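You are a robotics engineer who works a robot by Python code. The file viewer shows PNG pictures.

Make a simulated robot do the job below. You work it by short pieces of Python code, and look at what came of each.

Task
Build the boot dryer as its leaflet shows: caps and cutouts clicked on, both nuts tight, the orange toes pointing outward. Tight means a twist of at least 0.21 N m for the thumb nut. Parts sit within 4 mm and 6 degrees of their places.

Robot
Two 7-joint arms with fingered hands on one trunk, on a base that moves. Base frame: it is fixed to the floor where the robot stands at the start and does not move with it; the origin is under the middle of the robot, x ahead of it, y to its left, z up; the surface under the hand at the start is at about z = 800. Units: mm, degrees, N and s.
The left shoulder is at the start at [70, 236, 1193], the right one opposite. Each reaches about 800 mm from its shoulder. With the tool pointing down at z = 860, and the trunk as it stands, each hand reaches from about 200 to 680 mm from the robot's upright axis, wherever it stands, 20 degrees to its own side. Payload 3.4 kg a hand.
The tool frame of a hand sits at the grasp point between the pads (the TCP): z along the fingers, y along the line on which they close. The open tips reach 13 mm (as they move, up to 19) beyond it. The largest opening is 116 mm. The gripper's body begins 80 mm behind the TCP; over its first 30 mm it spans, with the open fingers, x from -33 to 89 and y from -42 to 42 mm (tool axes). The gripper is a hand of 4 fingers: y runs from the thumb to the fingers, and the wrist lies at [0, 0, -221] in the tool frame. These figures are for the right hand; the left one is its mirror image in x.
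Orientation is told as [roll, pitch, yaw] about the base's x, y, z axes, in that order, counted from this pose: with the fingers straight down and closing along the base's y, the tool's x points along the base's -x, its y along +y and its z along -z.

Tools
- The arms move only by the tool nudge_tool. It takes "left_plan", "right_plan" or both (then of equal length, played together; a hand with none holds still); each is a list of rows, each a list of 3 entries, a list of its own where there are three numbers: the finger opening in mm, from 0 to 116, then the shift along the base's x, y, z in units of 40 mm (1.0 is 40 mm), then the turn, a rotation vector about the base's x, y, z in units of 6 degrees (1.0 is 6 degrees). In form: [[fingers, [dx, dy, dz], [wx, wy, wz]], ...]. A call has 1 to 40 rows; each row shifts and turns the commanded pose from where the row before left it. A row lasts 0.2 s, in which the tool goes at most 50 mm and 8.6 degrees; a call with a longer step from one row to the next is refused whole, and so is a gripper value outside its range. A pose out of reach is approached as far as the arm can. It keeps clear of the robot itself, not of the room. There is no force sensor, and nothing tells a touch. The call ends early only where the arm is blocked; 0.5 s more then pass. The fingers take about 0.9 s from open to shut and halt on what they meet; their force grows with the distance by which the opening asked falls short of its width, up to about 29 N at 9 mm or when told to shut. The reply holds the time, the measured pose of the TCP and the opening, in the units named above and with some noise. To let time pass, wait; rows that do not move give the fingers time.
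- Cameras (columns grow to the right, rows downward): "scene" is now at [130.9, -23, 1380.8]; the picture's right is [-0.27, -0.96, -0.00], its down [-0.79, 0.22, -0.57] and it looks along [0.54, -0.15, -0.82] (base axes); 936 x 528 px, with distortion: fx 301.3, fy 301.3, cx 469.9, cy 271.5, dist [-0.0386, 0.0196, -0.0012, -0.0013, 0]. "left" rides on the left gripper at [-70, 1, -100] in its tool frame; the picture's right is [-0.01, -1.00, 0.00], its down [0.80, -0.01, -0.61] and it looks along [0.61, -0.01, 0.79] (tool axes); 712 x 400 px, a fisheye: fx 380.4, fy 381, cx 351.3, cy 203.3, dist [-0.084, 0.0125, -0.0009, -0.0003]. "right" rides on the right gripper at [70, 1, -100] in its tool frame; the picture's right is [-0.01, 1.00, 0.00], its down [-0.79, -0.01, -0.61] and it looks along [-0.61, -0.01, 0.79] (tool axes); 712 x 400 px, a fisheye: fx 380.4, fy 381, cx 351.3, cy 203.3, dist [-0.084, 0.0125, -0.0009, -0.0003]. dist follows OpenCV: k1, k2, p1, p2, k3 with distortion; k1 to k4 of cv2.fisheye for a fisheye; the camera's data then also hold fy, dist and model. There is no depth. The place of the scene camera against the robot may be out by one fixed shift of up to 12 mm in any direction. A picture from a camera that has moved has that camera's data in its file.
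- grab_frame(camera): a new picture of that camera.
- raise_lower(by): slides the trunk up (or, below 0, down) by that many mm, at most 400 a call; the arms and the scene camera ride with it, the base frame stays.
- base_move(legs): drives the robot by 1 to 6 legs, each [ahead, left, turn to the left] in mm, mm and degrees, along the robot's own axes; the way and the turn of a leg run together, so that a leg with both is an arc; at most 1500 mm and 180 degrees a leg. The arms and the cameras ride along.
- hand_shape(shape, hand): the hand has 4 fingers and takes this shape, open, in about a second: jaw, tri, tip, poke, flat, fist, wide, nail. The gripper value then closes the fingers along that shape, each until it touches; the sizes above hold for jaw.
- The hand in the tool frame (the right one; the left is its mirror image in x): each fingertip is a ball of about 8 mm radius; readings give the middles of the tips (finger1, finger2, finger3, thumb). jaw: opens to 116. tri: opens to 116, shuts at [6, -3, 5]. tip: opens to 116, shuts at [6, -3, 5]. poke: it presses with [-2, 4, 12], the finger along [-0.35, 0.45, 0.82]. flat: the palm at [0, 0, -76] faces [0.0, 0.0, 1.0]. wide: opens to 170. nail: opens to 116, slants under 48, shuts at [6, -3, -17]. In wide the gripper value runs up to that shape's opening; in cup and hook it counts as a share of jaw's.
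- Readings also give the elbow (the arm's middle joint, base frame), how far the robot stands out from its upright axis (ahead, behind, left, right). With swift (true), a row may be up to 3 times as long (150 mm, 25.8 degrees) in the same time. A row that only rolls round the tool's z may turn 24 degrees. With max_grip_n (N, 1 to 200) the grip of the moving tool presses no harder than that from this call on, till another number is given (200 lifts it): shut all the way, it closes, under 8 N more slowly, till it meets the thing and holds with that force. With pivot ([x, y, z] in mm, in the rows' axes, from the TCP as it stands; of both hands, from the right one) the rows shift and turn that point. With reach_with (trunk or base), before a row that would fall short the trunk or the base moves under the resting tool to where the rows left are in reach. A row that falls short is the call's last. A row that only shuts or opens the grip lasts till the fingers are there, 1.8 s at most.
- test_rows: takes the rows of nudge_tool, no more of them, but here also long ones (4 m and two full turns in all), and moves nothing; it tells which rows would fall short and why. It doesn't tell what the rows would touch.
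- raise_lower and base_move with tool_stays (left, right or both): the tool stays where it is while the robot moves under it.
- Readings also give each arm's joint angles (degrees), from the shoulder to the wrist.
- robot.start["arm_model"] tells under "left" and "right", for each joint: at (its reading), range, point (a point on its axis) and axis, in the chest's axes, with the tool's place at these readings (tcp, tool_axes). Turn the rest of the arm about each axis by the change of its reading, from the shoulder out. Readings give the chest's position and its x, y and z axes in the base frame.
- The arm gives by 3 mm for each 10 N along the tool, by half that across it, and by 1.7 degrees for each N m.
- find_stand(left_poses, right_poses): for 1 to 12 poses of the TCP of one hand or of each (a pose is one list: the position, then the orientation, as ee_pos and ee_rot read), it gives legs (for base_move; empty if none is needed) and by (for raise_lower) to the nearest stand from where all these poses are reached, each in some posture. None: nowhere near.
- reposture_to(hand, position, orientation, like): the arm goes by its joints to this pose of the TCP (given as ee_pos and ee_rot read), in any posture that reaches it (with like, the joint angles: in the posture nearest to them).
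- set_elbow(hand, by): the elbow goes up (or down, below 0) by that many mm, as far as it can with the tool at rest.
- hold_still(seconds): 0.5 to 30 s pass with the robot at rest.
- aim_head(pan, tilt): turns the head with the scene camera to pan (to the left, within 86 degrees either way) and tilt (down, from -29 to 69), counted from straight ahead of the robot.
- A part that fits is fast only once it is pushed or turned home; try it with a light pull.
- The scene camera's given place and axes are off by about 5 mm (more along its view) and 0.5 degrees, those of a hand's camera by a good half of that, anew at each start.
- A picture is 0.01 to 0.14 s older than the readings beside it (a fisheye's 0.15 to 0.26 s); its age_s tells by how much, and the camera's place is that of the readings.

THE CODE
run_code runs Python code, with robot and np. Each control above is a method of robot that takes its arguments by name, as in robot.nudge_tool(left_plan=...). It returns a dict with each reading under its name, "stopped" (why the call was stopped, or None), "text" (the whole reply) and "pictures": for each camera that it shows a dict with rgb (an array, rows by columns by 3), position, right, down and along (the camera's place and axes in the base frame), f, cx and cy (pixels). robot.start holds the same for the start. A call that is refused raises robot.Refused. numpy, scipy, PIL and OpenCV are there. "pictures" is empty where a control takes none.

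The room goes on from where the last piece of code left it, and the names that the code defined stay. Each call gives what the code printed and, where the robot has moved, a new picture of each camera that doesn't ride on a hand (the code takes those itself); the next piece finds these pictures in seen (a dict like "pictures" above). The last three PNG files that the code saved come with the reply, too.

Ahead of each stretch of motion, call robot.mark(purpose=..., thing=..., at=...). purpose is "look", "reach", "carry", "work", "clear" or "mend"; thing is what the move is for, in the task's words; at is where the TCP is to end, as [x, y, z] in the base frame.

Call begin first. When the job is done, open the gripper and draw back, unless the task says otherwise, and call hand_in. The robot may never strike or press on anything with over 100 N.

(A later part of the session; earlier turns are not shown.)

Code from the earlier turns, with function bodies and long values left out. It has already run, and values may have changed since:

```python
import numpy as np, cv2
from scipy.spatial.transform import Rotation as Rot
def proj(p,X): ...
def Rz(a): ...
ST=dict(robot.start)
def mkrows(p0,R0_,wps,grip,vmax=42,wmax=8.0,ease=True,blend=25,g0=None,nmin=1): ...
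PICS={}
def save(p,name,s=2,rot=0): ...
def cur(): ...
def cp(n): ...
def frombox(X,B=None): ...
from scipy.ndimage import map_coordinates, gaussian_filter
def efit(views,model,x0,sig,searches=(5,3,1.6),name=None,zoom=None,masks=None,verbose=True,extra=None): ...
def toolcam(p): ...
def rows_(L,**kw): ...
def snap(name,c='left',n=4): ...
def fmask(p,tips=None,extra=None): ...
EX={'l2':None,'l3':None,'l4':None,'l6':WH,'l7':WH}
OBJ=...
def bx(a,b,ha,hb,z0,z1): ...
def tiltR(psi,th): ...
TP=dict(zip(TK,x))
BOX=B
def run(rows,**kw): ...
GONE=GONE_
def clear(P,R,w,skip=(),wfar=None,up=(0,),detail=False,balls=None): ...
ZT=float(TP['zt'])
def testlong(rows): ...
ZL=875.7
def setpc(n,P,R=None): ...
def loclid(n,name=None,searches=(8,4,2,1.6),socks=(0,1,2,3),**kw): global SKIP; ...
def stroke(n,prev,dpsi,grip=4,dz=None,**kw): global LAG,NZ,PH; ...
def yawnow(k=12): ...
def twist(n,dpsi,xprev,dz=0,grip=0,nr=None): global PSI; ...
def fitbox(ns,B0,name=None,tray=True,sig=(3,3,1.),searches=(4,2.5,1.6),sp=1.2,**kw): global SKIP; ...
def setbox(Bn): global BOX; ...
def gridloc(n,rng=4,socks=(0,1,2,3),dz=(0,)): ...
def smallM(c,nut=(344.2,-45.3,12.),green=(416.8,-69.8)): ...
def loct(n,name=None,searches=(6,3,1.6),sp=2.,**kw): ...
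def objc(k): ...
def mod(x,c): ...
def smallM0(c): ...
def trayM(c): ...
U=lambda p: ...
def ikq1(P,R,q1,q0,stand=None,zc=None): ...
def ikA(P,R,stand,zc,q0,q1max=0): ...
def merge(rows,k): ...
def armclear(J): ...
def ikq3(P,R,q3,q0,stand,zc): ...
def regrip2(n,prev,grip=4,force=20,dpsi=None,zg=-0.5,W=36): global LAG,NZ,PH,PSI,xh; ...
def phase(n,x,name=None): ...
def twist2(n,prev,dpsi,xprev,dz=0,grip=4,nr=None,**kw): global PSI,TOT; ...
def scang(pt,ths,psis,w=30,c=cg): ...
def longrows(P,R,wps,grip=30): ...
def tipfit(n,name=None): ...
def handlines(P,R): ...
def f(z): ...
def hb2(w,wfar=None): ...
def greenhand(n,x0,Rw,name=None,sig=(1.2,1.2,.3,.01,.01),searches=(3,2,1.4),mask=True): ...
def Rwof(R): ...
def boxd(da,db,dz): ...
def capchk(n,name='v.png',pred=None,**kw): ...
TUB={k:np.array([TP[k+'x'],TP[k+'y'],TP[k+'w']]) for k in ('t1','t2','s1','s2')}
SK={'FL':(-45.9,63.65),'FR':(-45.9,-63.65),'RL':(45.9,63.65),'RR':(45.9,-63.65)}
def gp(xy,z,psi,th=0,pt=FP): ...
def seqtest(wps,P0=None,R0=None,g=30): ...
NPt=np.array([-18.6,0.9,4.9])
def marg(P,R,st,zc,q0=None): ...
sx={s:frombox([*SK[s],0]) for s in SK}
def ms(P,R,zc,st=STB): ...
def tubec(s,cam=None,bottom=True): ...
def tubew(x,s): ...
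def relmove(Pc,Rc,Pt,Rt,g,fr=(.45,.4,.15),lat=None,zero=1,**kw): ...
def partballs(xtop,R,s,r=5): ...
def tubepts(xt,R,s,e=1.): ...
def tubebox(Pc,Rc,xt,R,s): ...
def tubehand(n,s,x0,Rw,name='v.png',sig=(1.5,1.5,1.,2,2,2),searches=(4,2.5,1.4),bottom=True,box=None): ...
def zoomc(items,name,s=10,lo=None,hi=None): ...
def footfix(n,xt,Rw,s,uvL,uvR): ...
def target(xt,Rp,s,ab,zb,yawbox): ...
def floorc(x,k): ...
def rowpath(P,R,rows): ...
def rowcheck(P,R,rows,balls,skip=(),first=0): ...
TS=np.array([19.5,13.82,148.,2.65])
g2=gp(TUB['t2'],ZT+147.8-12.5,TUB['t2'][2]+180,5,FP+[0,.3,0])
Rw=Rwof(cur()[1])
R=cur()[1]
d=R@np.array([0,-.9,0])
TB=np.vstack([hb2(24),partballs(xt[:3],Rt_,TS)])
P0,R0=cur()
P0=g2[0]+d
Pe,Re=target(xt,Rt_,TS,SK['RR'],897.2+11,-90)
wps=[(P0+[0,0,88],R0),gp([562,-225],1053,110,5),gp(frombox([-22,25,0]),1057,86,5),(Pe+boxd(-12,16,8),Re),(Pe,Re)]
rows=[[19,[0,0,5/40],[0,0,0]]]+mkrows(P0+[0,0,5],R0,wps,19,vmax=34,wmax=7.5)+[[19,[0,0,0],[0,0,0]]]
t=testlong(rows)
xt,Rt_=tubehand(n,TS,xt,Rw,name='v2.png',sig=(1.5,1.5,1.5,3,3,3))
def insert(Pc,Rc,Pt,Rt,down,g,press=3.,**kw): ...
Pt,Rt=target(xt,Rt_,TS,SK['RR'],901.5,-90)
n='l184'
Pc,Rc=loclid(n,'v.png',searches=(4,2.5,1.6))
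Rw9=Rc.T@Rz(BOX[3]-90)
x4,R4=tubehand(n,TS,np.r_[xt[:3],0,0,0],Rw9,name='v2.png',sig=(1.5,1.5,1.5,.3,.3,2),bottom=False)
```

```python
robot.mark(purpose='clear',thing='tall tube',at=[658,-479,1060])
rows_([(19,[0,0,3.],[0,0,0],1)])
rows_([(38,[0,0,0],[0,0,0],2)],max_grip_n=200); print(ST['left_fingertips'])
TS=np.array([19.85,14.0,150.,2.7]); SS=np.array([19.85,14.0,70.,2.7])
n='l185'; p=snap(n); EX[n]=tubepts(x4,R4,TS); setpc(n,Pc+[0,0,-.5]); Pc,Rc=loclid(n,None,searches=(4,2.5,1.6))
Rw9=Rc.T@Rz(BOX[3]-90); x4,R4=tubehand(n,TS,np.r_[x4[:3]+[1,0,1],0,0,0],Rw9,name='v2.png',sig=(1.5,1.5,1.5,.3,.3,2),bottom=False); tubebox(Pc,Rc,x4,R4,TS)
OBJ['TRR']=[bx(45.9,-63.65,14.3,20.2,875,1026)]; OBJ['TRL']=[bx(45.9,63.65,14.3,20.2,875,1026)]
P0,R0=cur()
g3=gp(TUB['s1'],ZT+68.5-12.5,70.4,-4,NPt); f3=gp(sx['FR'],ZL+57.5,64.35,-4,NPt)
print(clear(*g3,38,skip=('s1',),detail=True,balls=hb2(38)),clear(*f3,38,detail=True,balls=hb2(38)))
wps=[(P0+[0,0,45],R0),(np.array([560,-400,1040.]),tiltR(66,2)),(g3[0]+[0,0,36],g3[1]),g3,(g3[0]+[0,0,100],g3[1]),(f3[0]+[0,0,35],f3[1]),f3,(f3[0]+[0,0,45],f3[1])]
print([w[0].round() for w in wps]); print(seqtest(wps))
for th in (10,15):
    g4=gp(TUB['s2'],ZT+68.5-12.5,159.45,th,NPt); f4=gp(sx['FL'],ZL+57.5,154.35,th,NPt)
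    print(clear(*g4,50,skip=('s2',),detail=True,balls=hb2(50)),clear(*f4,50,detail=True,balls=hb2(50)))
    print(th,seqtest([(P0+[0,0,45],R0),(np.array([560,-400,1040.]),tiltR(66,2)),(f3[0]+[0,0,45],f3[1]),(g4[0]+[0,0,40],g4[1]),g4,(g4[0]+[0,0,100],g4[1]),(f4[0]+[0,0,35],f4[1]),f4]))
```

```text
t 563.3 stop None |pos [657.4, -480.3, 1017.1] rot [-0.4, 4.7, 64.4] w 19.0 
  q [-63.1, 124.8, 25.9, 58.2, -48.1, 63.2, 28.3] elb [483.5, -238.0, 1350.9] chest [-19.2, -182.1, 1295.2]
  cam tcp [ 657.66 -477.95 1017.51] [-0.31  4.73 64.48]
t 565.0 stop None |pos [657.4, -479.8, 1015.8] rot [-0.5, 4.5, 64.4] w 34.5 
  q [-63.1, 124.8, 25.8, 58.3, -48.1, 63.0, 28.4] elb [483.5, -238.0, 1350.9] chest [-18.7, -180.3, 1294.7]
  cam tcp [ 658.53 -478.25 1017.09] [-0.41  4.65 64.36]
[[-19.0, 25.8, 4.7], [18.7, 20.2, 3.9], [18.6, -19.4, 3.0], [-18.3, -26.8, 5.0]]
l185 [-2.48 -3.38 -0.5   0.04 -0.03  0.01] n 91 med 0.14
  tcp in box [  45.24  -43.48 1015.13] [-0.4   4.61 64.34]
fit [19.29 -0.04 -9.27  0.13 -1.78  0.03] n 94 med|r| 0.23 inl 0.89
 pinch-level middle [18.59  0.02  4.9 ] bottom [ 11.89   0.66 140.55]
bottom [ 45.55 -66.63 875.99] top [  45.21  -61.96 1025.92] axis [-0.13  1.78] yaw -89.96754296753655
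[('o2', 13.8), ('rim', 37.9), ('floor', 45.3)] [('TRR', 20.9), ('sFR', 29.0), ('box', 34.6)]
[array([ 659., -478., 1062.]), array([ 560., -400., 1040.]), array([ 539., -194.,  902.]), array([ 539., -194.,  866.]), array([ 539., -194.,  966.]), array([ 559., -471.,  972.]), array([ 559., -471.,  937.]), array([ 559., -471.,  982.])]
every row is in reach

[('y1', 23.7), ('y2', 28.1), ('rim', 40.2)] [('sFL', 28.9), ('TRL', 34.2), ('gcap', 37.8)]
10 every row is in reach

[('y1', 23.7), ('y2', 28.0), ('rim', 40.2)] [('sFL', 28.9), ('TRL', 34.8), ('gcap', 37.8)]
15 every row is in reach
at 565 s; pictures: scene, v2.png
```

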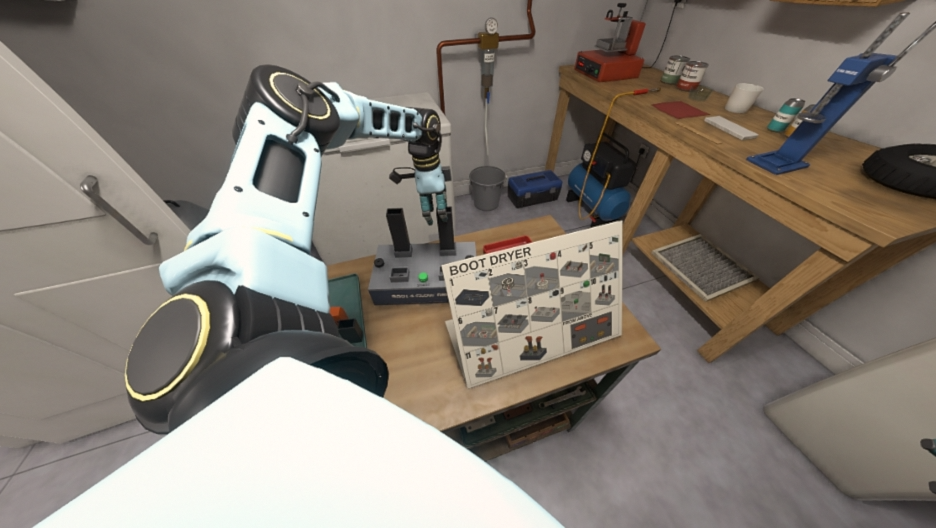

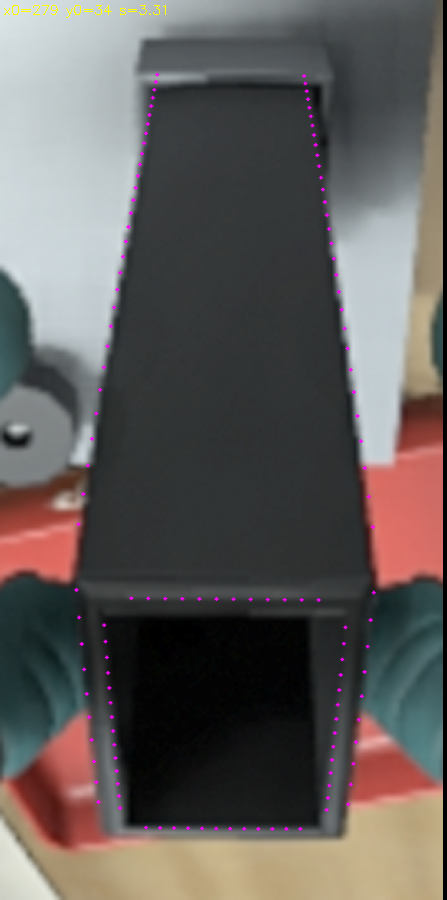

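```python
rows_([(46,[0,0,0],[0,0,0],3)],max_grip_n=200); print(ST['left_fingertips'])
n='l186'; p=snap(n); save(p,'v.png')
```

```text
t 566.3 stop None |pos [657.4, -479.7, 1016.0] rot [-0.4, 4.7, 64.3] w 44.9 
  q [-63.1, 124.8, 25.8, 58.3, -48.1, 63.0, 28.4] elb [483.5, -238.0, 1350.9] chest [-18.8, -180.2, 1294.7]
  cam tcp [ 658.42 -478.18 1017.21] [-0.41  4.67 64.37]
[[-19.9, 31.0, 5.4], [18.9, 31.5, 5.0], [19.1, -31.6, 4.2], [-19.0, -31.4, 4.8]]
at 566 s; pictures: scene, v.png
```

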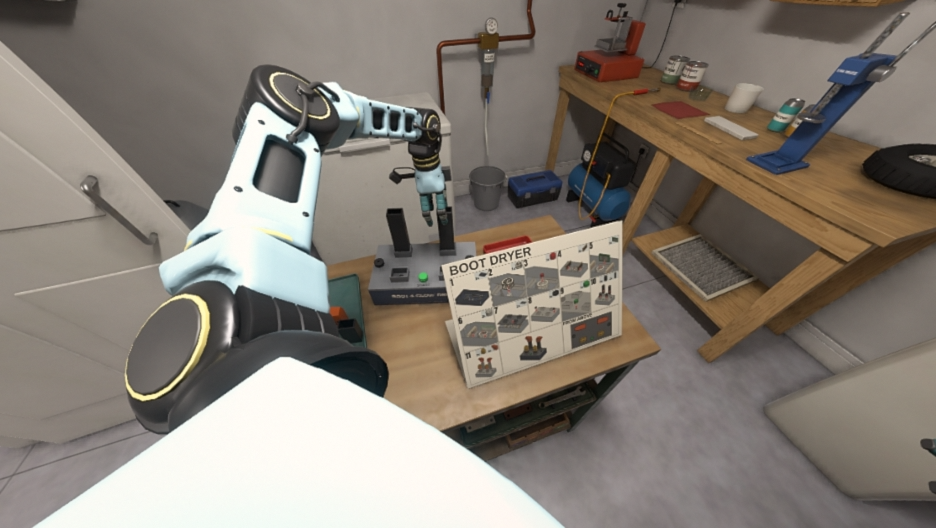

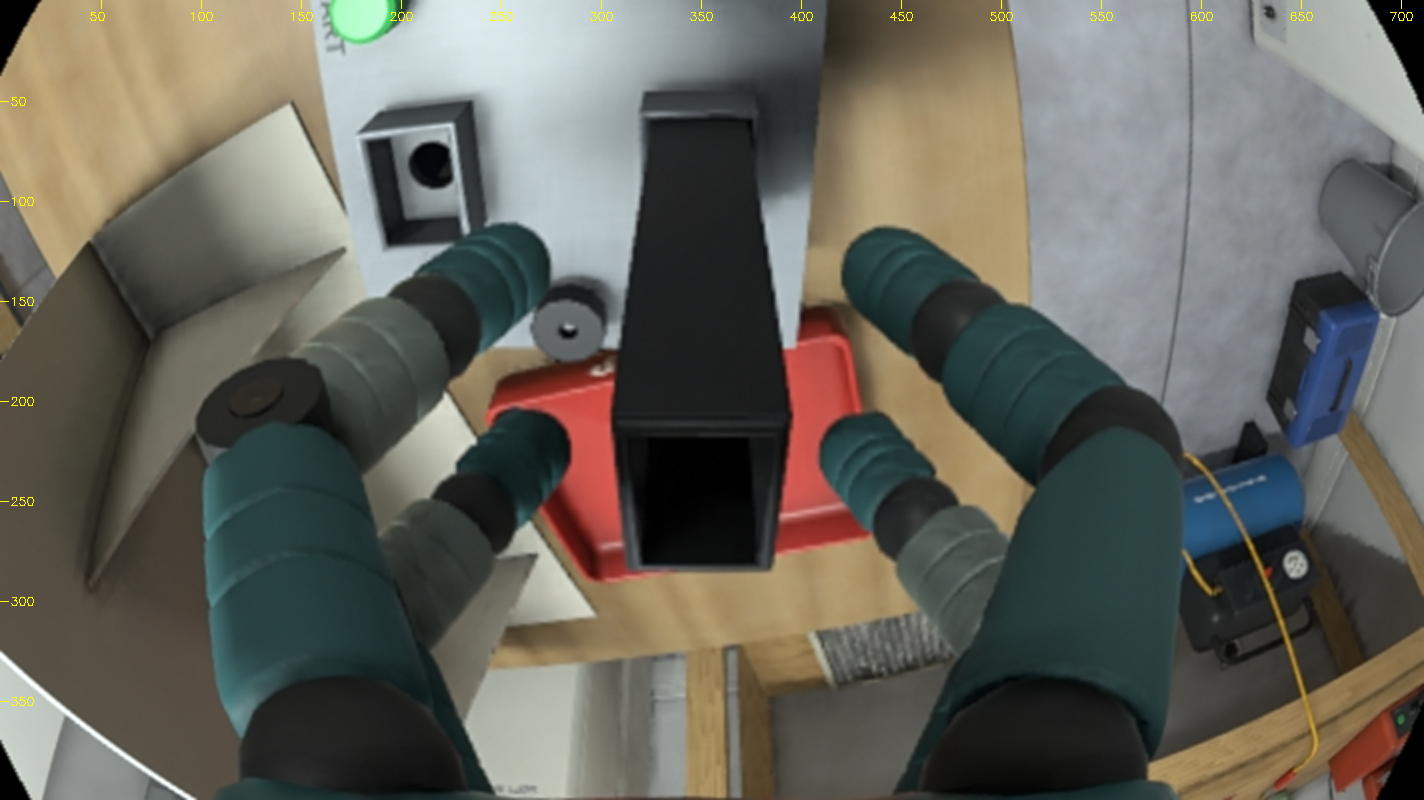

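```python
robot.mark(purpose='reach',thing='short tube',at=[float(v) for v in g3[0].round()])
P0,R0=cur()
wps=[(P0+[0,0,46],R0),(np.array([585,-370,1045.]),tiltR(66,1)),(g3[0]+[4,-14,62],g3[1]),(g3[0]+[0,0,34],g3[1])]
rows=[[46,[0,0,14/40],[0,0,0]]]+mkrows(P0+[0,0,14],R0,wps,46,vmax=42,blend=16)+[[46,[0,0,0],[0,0,0]]]
for r_ in rows[5:]: r_[0]=39.
c=rowcheck(Pc,Rc,rows,hb2(44)); print(c); t=testlong(rows); print(len(rows),t)
if 'fall short' not in t and min(v for k,v in c)>4:
    run(rows); n='l187'; p=snap(n); save(p,'v3.png'); TP['sh']=68.3
    Pc,Rc=loct(n,'v2.png'); q=cp(n); m=fmask(PICS[n])
    x=efit(q,lambda x,k:tubew(x[:3],x[3:]),[*TUB['s1'][:2],TUB['s1'][2]-180,19.6,13.85,68.8,2.65],[1.5,1.5,1.5,.15,.15,1.5,.3],searches=(3,2,1.4),name='v.png',masks=[m])
```

```text
[('TRR', 7.1), ('TRR', 7.8), ('TRR', 15.7), ('TRR', 17.2), ('TRR', 29.3), ('TRL', 50.6), ('TRL', 70.1), ('sFL', 79.8), ('sFL', 68.7), ('s1', 52.7), ('s1', 27.3), ('s1', 15.8), ('s1', 15.8)]
13 every row is in reach
left fingertips at the last pose, as now bent (base frame): [[517.0, -167.0, 897.0], [504.0, -202.0, 894.0], [562.0, -223.0, 895.0], [575.0, -188.0, 897.0]]
t 569.7 stop None |pos [538.8, -194.1, 899.7] rot [-0.1, -4.1, 70.1] w 39.3 
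  q [0.7, 116.0, -62.1, 115.7, -88.3, 29.1, 60.0] elb [469.7, -86.5, 1392.1] chest [-18.8, -180.3, 1295.0]
  rows 13 cam tcp [ 539.58 -193.24  899.26] [-0.12 -4.13 70.19]
l187 [-1.24  0.28  0.09 -0.01 -0.08  0.16] n 125 med 0.4
  tcp [ 538.17 -193.07  899.35] [-0.15 -4.12 70.01] reported [ 539.58 -193.24  899.26]
fit [ 544.46 -175.79 -110.23   19.59   13.83   68.58    2.58] n 98 med|r| 0.18 inl 0.96
at 570 s; pictures: scene, v3.png, v2.png, v.png
```

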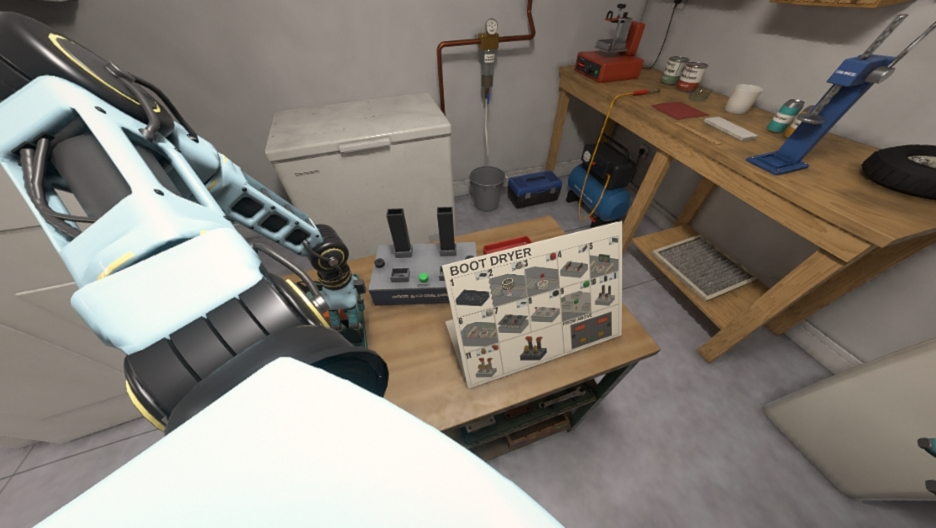

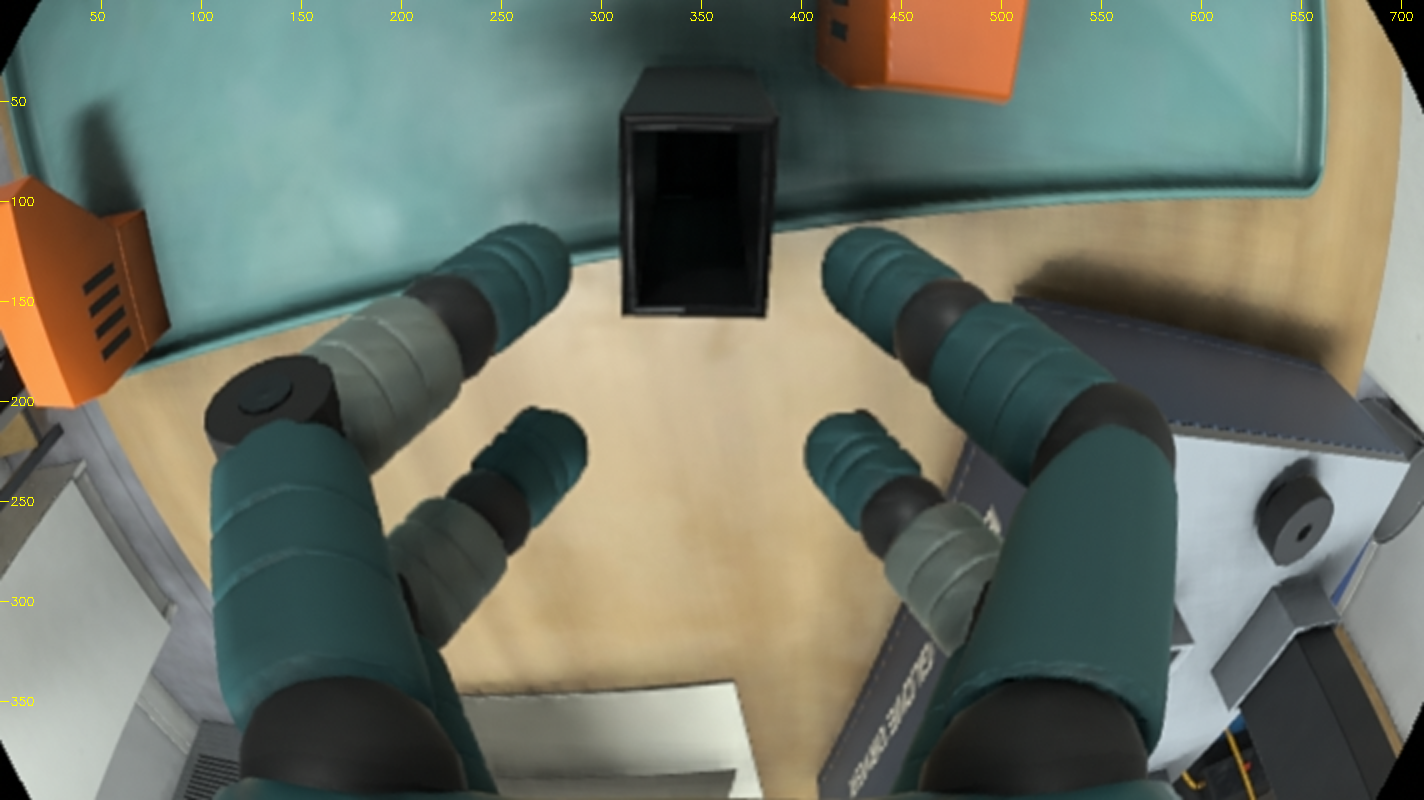

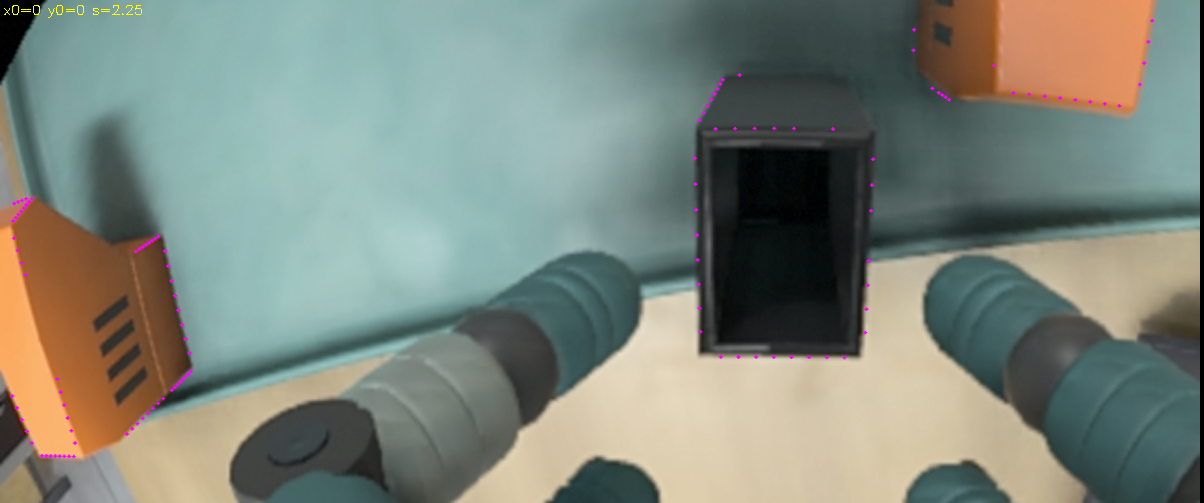

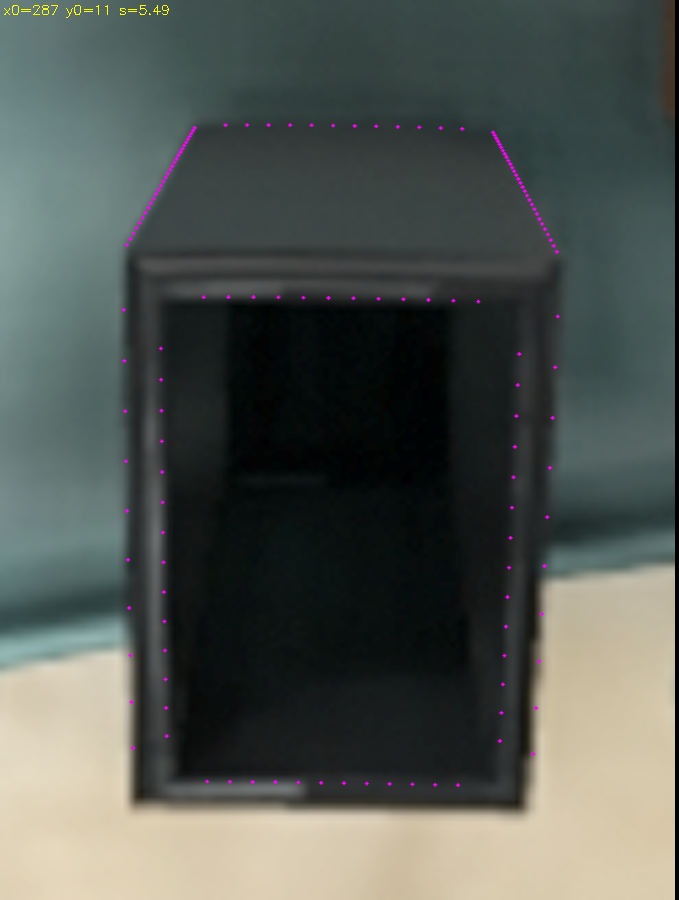

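```python
TUB['s1']=x[:3].copy(); SS=np.array([19.8,14.0,69.5,2.65])
g3=gp(TUB['s1'],ZT+68.3-12.5,TUB['s1'][2]+180,-4,NPt+[0,-.3,0])
relmove(Pc,Rc,g3[0],g3[1],39)
p=snap('l188'); Rw=Rwof(cur()[1]); xt,Rt_=tubehand('l188',SS,np.r_[NPt+Rw[:,2]*12,0,0,0],Rw); print(ST['left_fingertips'])
```

```text
d [  0.32  -0.66 -33.07] w [-0.06  0.18 -0.23]
t 570.8 stop None |pos [540.3, -196.6, 866.8] rot [0.0, -4.1, 70.2] w 39.3 
  q [-1.7, 109.2, -60.9, 111.1, -93.6, 29.3, 63.2] elb [478.8, -85.2, 1361.7] chest [-18.9, -180.3, 1295.0]
  cam tcp [ 539.3  -193.22  866.29] [ 0.11 -4.19 70.25]
fit [-21.28   0.62  -9.79   1.15  -0.8   -0.21] n 64 med|r| 0.23 inl 0.88
 pinch-level middle [-20.    0.3   4.9] bottom [-15.23  -0.9   59.43]
[[-18.9, 26.9, 4.1], [19.1, 27.2, 5.4], [18.3, -28.9, 4.7], [-19.3, -27.1, 3.7]]
at 571 s; pictures: scene, v.png
```

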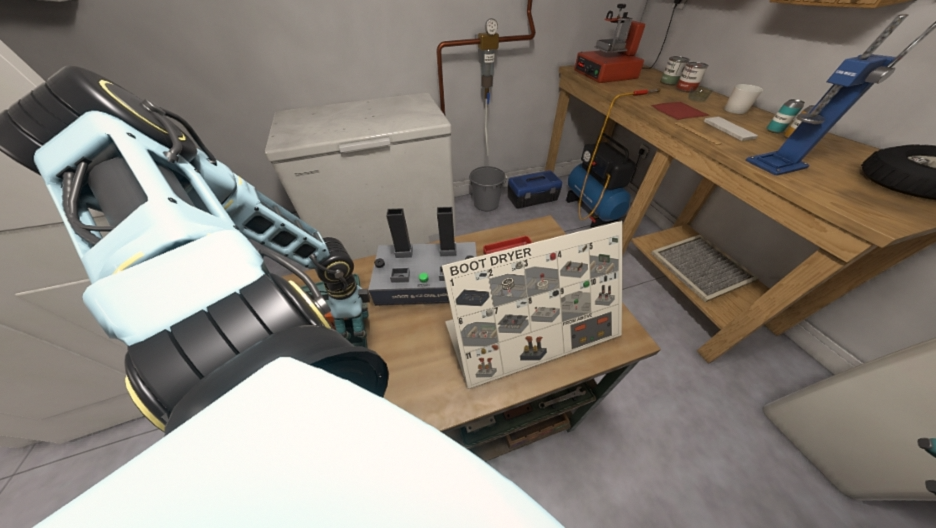

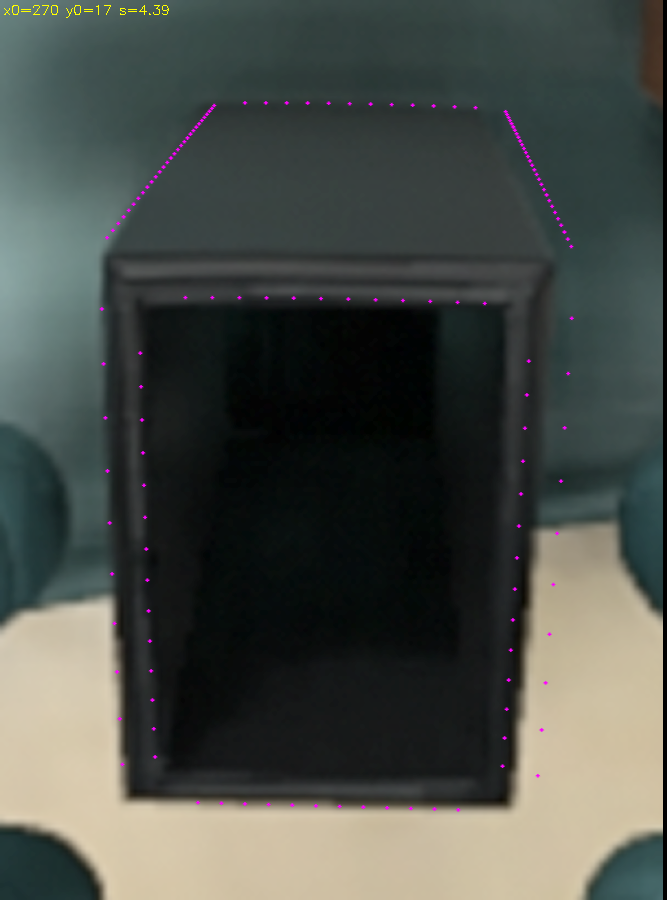

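```python
def coarse(n,curves_fn,x0,rng=(3,3,3),step=(1,.7,1.5),mask=True):
    q=toolcam(PICS[n]); q['_f']=PICS[n].setdefault('_f',[gaussian_filter(q['rgb'][...,c].astype(np.float32),0.5) for c in range(3)]); m=cv2.erode(fmask(PICS[n]),np.ones((3,3),np.uint8))
    if '_g' not in PICS[n]:
        L=[np.log(f+12) for f in q['_f']]; PICS[n]['_g']=[(gaussian_filter(l,.6,order=(0,1)),gaussian_filter(l,.6,order=(1,0))) for l in L]
    C=curves_fn(np.array(x0,float)); X=np.vstack(C); T=np.vstack([np.gradient(proj(q,c),axis=0) for c in C]); T/=np.linalg.norm(T,axis=1,keepdims=True); N=np.c_[-T[:,1],T[:,0]]
    wt=np.concatenate([np.full(len(c),np.linalg.norm(np.diff(proj(q,c),axis=0),axis=1).mean()) for c in C]); out=[]
    for dx in np.arange(-rng[0],rng[0]+.01,step[0]/2):
        for dy in np.arange(-rng[1],rng[1]+.01,step[1]/2):
            for dz in np.arange(-rng[2],rng[2]+.01,step[2]/2):
                U=proj(q,X+[dx,dy,dz]); ok=(U[:,0]>2)&(U[:,0]<709)&(U[:,1]>2)&(U[:,1]<397); Uc=np.clip(U,0,[711,399]); ok&=m[Uc[:,1].astype(int),Uc[:,0].astype(int)]==0
                g=np.sqrt(sum((map_coordinates(gx,Uc.T[::-1],order=1)*N[:,0]+map_coordinates(gy,Uc.T[::-1],order=1)*N[:,1])**2 for gx,gy in PICS[n]['_g'])/3)
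                out.append(((np.minimum(g,.12)*ok*wt).sum(),dx,dy,dz))
    out.sort(reverse=True); print('coarse',np.round(out[:3],1).tolist()); x=np.array(x0,float); x[:3]+=out[0][1:]; return x
def tubefn(s,Rw,bottom=True):
    C=[c-[0,0,s[2]] for c in tubec(s,bottom=bottom)]
    def pts(x): R=Rw@Rot.from_rotvec(x[3:6],degrees=True).as_matrix(); return [c@R.T+x[:3] for c in C]
    return pts
x0=coarse('l188',tubefn(SS,Rw),np.r_[NPt+Rw[:,2]*12,0,0,0])
xt,Rt_=tubehand('l188',SS,x0,Rw,searches=(2,1.4),sig=(1,1,1,.3,.3,1.5))
```

```text
coarse [[68.9, 0.0, 0.5, 2.2], [68.7, 0.5, 0.5, 3.0], [68.6, 0.0, 0.2, 2.2]]
fit [-19.3    1.29  -4.76   0.11  -0.15  -0.17] n 80 med|r| 0.32 inl 0.84
 pinch-level middle [-18.57   1.26   4.9 ] bottom [-14.04   1.02  64.55]
at 571 s; pictures: v.png
```

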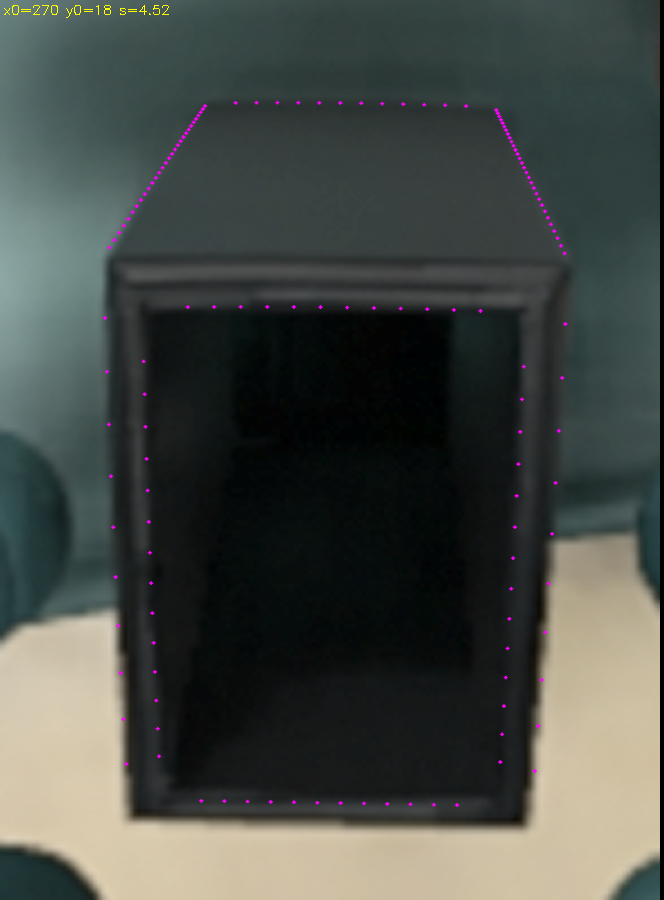

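```python
R=cur()[1]; d=R@np.array([0,.6,0]); d[2]=-2
rows_([(32,d,[0,0,0],1),(19,[0,0,0],[0,0,0],1),(19,[0,0,0],[0,0,0],3)],max_grip_n=9)
p=snap('l189'); x0=coarse('l189',tubefn(SS,Rw),xt+[0,-.6,-2,0,0,0],rng=(2,1.4,3)); xt,Rt_=tubehand('l189',SS,x0,Rw,searches=(2,1.4),sig=(1,1,1,1,1,1.5)); print(ST['left_fingertips'])
GONE.add('s1'); OBJ.pop('s1',None)
TB=np.vstack([hb2(24),partballs(xt[:3],Rt_,SS)])
P0,R0=cur(); P0=g3[0]+d
Pe,Re=target(xt,Rt_,SS,SK['FR'],897.2+10,-90)
wps=[(P0+[0,0,70],R0),(np.array([528,-280,985.]),tiltR(68,-4)),(Pe+boxd(-8,25,14),Re),(Pe,Re)]
rows=[[19,[0,0,5/40],[0,0,0]]]+mkrows(P0+[0,0,5],R0,wps,19,vmax=38,wmax=7.5)+[[19,[0,0,0],[0,0,0]]]
print(Pe,rowcheck(P0,R0,rows,TB,skip=('floor',))); t=testlong(rows+[[19,[0,0,-.9],[0,0,0]]]); print(len(rows),t)
```

```text
t 572.6 stop None |pos [539.0, -196.3, 864.5] rot [0.0, -4.1, 70.2] w 22.4 
  q [-1.8, 108.9, -60.8, 111.0, -94.0, 29.3, 63.6] elb [481.5, -85.4, 1358.2] chest [-18.9, -180.3, 1295.0]
  cam tcp [ 539.64 -194.61  864.2 ] [ 0.07 -4.09 70.18]
coarse [[45.0, 0.0, -0.7, 0.0], [44.8, -0.5, -0.7, -2.2], [44.7, 0.5, -0.7, 0.8]]
fit [-19.65   0.17  -8.31   0.72  -0.3   -0.26] n 54 med|r| 0.24 inl 0.81
 pinch-level middle [-18.61  -0.02   4.9 ] bottom [-14.2   -0.84  60.97]
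[[-18.7, 19.4, 4.2], [19.3, 7.0, -0.8], [18.8, -7.6, 0.5], [-19.2, -19.0, 4.2]]
[ 558.5  -470.39  966.87] [('rim', -0.2), ('rim', 1.3), ('o2', 15.3), ('o2', 20.8), ('o2', 45.8), ('box', 72.8), ('box', 59.9), ('sFL', 43.5), ('gcap', 29.6), ('sFR', 22.8), ('sFR', 14.9), ('sFR', 8.0), ('sFR', 8.0)]
13 every row is in reach
left fingertips at the last pose, as now bent (base frame): [[550.0, -447.0, 930.0], [545.0, -487.0, 931.0], [558.0, -493.0, 930.0], [585.0, -463.0, 929.0]]
at 573 s; pictures: scene, v.png
```

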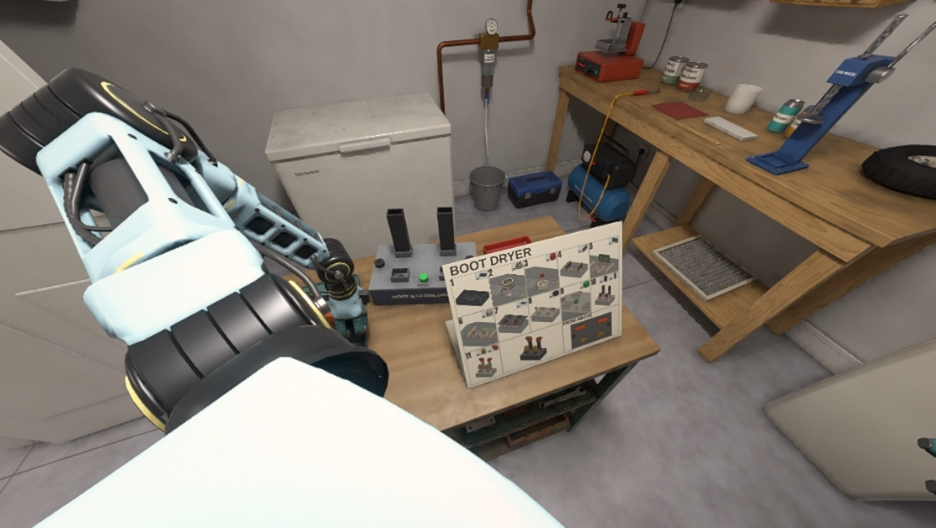

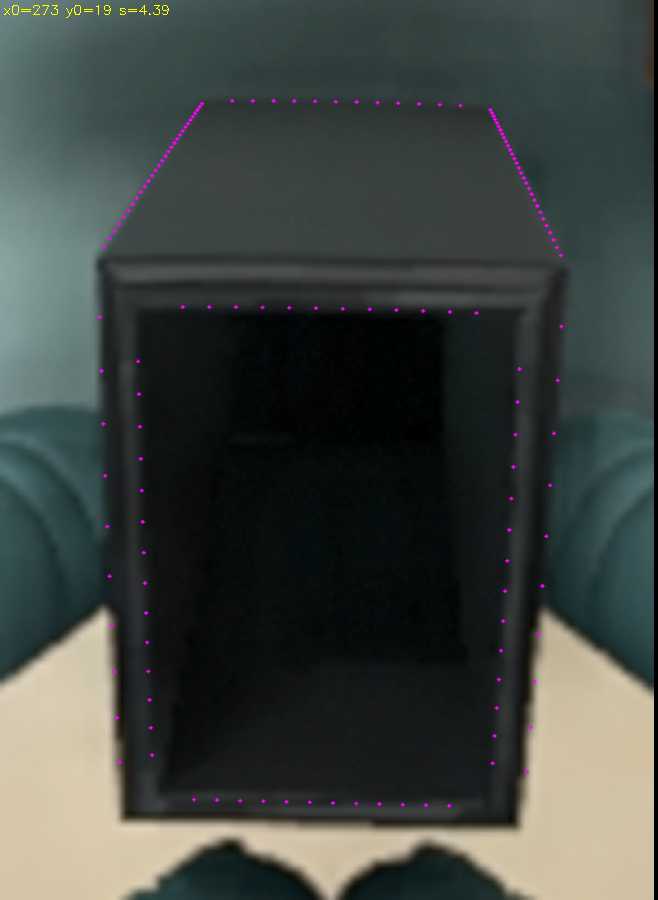

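```python
robot.mark(purpose='carry',thing='short tube',at=[558,-470,935])
run(rows); n='l190'; p=snap(n); print(ST['left_fingertips'])
xt0=xt.copy(); xt,Rt_=tubehand(n,SS,xt,Rw,name='v2.png',searches=(2.5,1.4),sig=(1,1,1,1.5,1.5,1.5))
EX[n]=tubepts(xt,Rt_,SS); Pc,Rc=loclid(n,'v.png'); tubebox(Pc,Rc,xt,Rt_,SS); save(p,'v3.png')
```

```text
t 576.4 stop None |pos [559.6, -470.7, 968.7] rot [0.9, -4.5, 64.6] w 22.1 
  q [-60.7, 126.3, 24.6, 82.0, -64.9, 58.4, 55.0] elb [483.2, -240.8, 1357.4] chest [-18.2, -181.8, 1296.3]
  rows 13 cam tcp [ 561.37 -469.97  968.2 ] [ 0.83 -4.47 64.67]
[[-18.7, 19.4, 4.2], [19.3, 7.0, -0.8], [19.5, -7.2, 1.2], [-19.2, -19.0, 4.2]]
fit [-20.12   0.04  -7.85   0.93   0.01  -0.41] n 90 med|r| 0.23 inl 0.84
 pinch-level middle [-19.18  -0.19   4.9 ] bottom [-15.05  -1.22  61.46]
l190 [-3.22 -0.8  -0.92  0.02 -0.04  0.04] n 63 med 0.17
  tcp in box [-46.69 -79.8  968.56] [ 0.84 -4.49 64.61]
bottom [-46.46 -59.99 908.46] top [-46.71 -60.36 977.96] axis [-0.2  -0.31] yaw -90.0969383739608
at 576 s; pictures: scene, v2.png, v.png, v3.png
```

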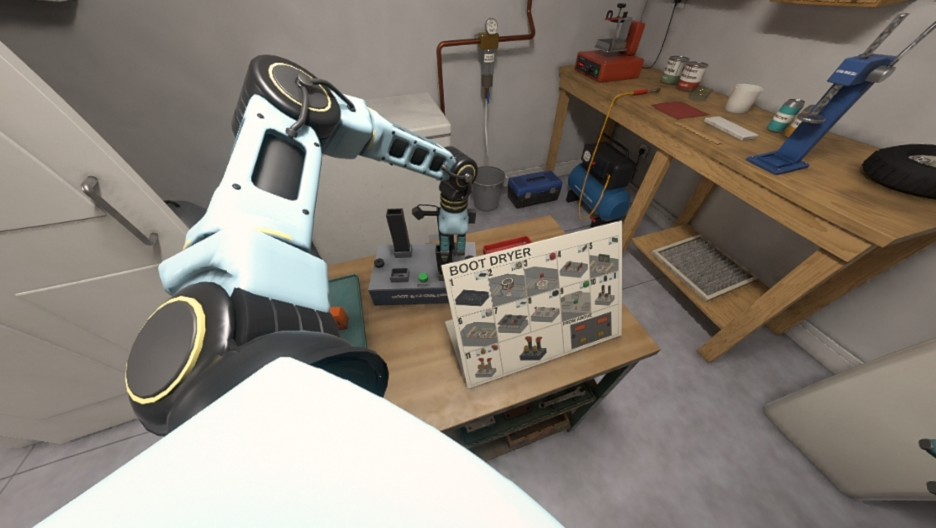

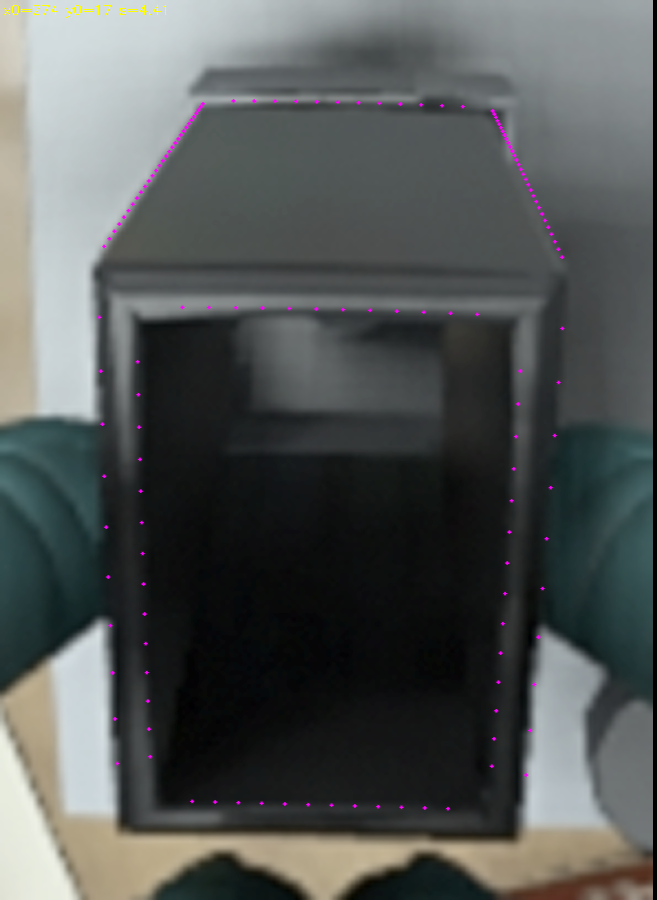

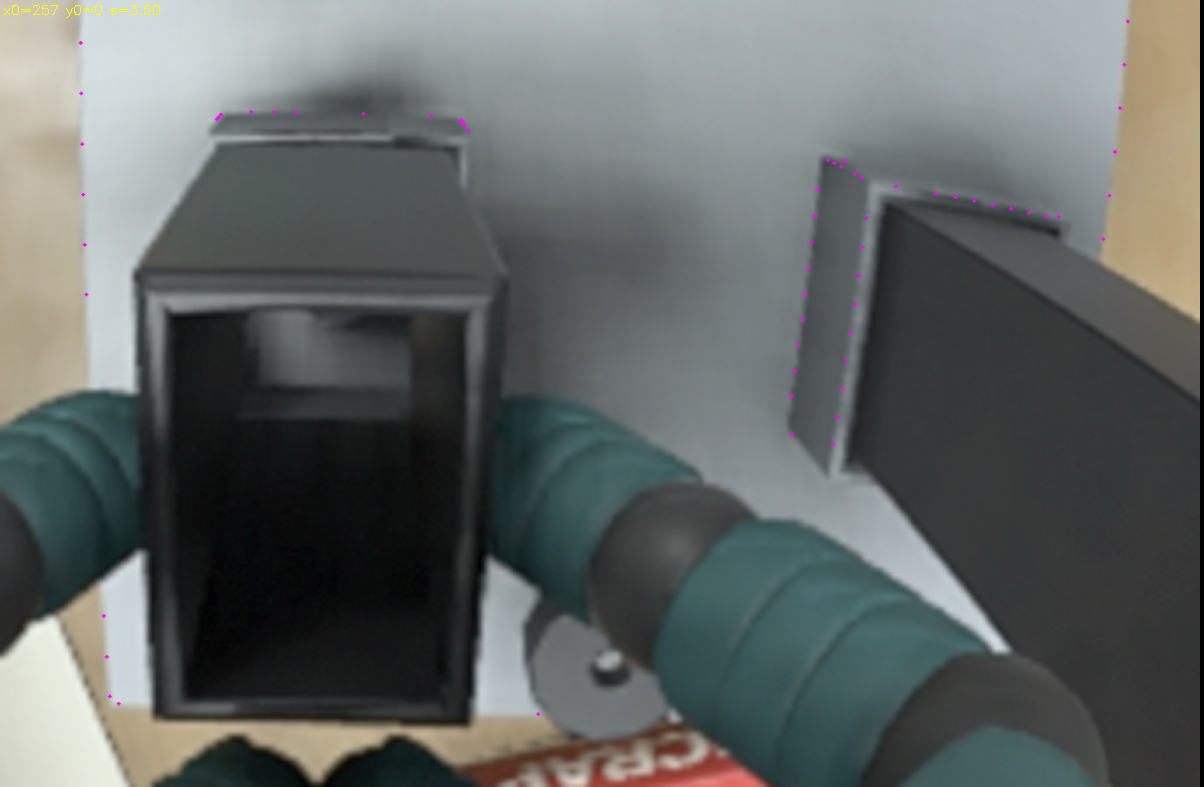

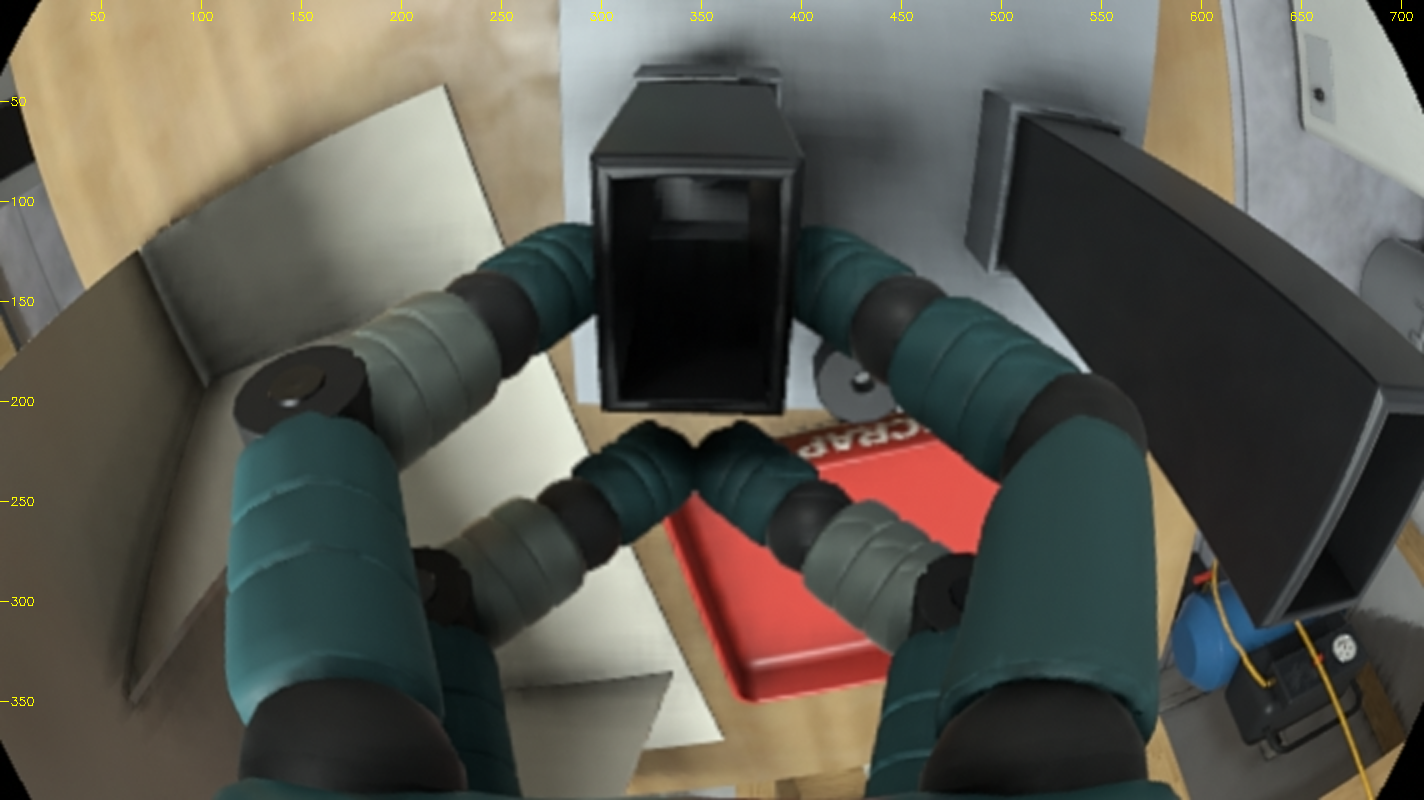

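```python
xt=xt0+[.1,-.1,0,0,0,0]; Rt_=Rw@Rot.from_rotvec(xt[3:],degrees=True).as_matrix(); tubebox(Pc,Rc,xt,Rt_,SS)
Pt,Rt=target(xt,Rt_,SS,SK['FR'],901.5,-90)
insert(Pc,Rc,Pt,Rt,901.5-876.0,19,press=2.5)
n='l191'; p=snap(n); EX[n]=tubepts(xt,Rt_,SS); setpc(n,Pt-[0,0,25.5]); Pc,Rc=loclid(n,'v.png',searches=(4,2.5,1.6)); print(ST['left_fingertips'])
Rw9=Rc.T@Rz(BOX[3]-90); x4=coarse(n,tubefn(SS,Rw9,False),np.r_[xt[:3],0,0,0],rng=(2,1.4,3)); x4,R4=tubehand(n,SS,x4,Rw9,name='v2.png',searches=(2,1.4),sig=(1,1,1,.3,.3,1),bottom=False); tubebox(Pc,Rc,x4,R4,SS); print('commanded z',Pt[2]-28)
```

```text
bottom [-46.73 -60.97 908.88] top [-46.73 -60.97 978.38] axis [0.01 0.  ] yaw -89.9431104131905
d [-0.43 -2.77 -7.38] w [-0.   -0.01 -0.06]
t 578.7 stop None |pos [558.6, -475.8, 935.1] rot [0.8, -4.5, 64.6] w 22.1 
  q [-65.8, 130.9, 22.0, 78.5, -59.8, 52.5, 53.0] elb [474.3, -262.0, 1346.9] chest [-20.1, -181.8, 1294.0]
  cam tcp [ 559.27 -472.87  934.88] [ 0.73 -4.57 64.63]
l191 [-1.72 -1.35 -1.09  0.01 -0.02 -0.03] n 70 med 0.21
  tcp in box [-45.8  -82.77 935.08] [ 0.76 -4.58 64.65]
[[-18.7, 19.4, 4.2], [19.3, 7.0, -0.8], [19.5, -7.2, 1.2], [-19.2, -19.0, 4.2]]
coarse [[46.0, -0.5, 0.0, 0.0], [45.3, -1.0, 0.0, -0.8], [44.5, -0.5, 0.4, 0.0]]
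fit [-20.07   0.27  -8.13   0.36  -0.38   0.49] n 72 med|r| 0.36 inl 0.74
 pinch-level middle [-18.93   0.01   4.9 ] bottom [-14.05  -1.09  61.1 ]
bottom [-45.61 -63.88 875.29] top [-46.06 -63.42 944.79] axis [-0.37  0.38] yaw -89.50735913897297
commanded z 933.1821714624972
at 579 s; pictures: scene, v.png, v2.png
```

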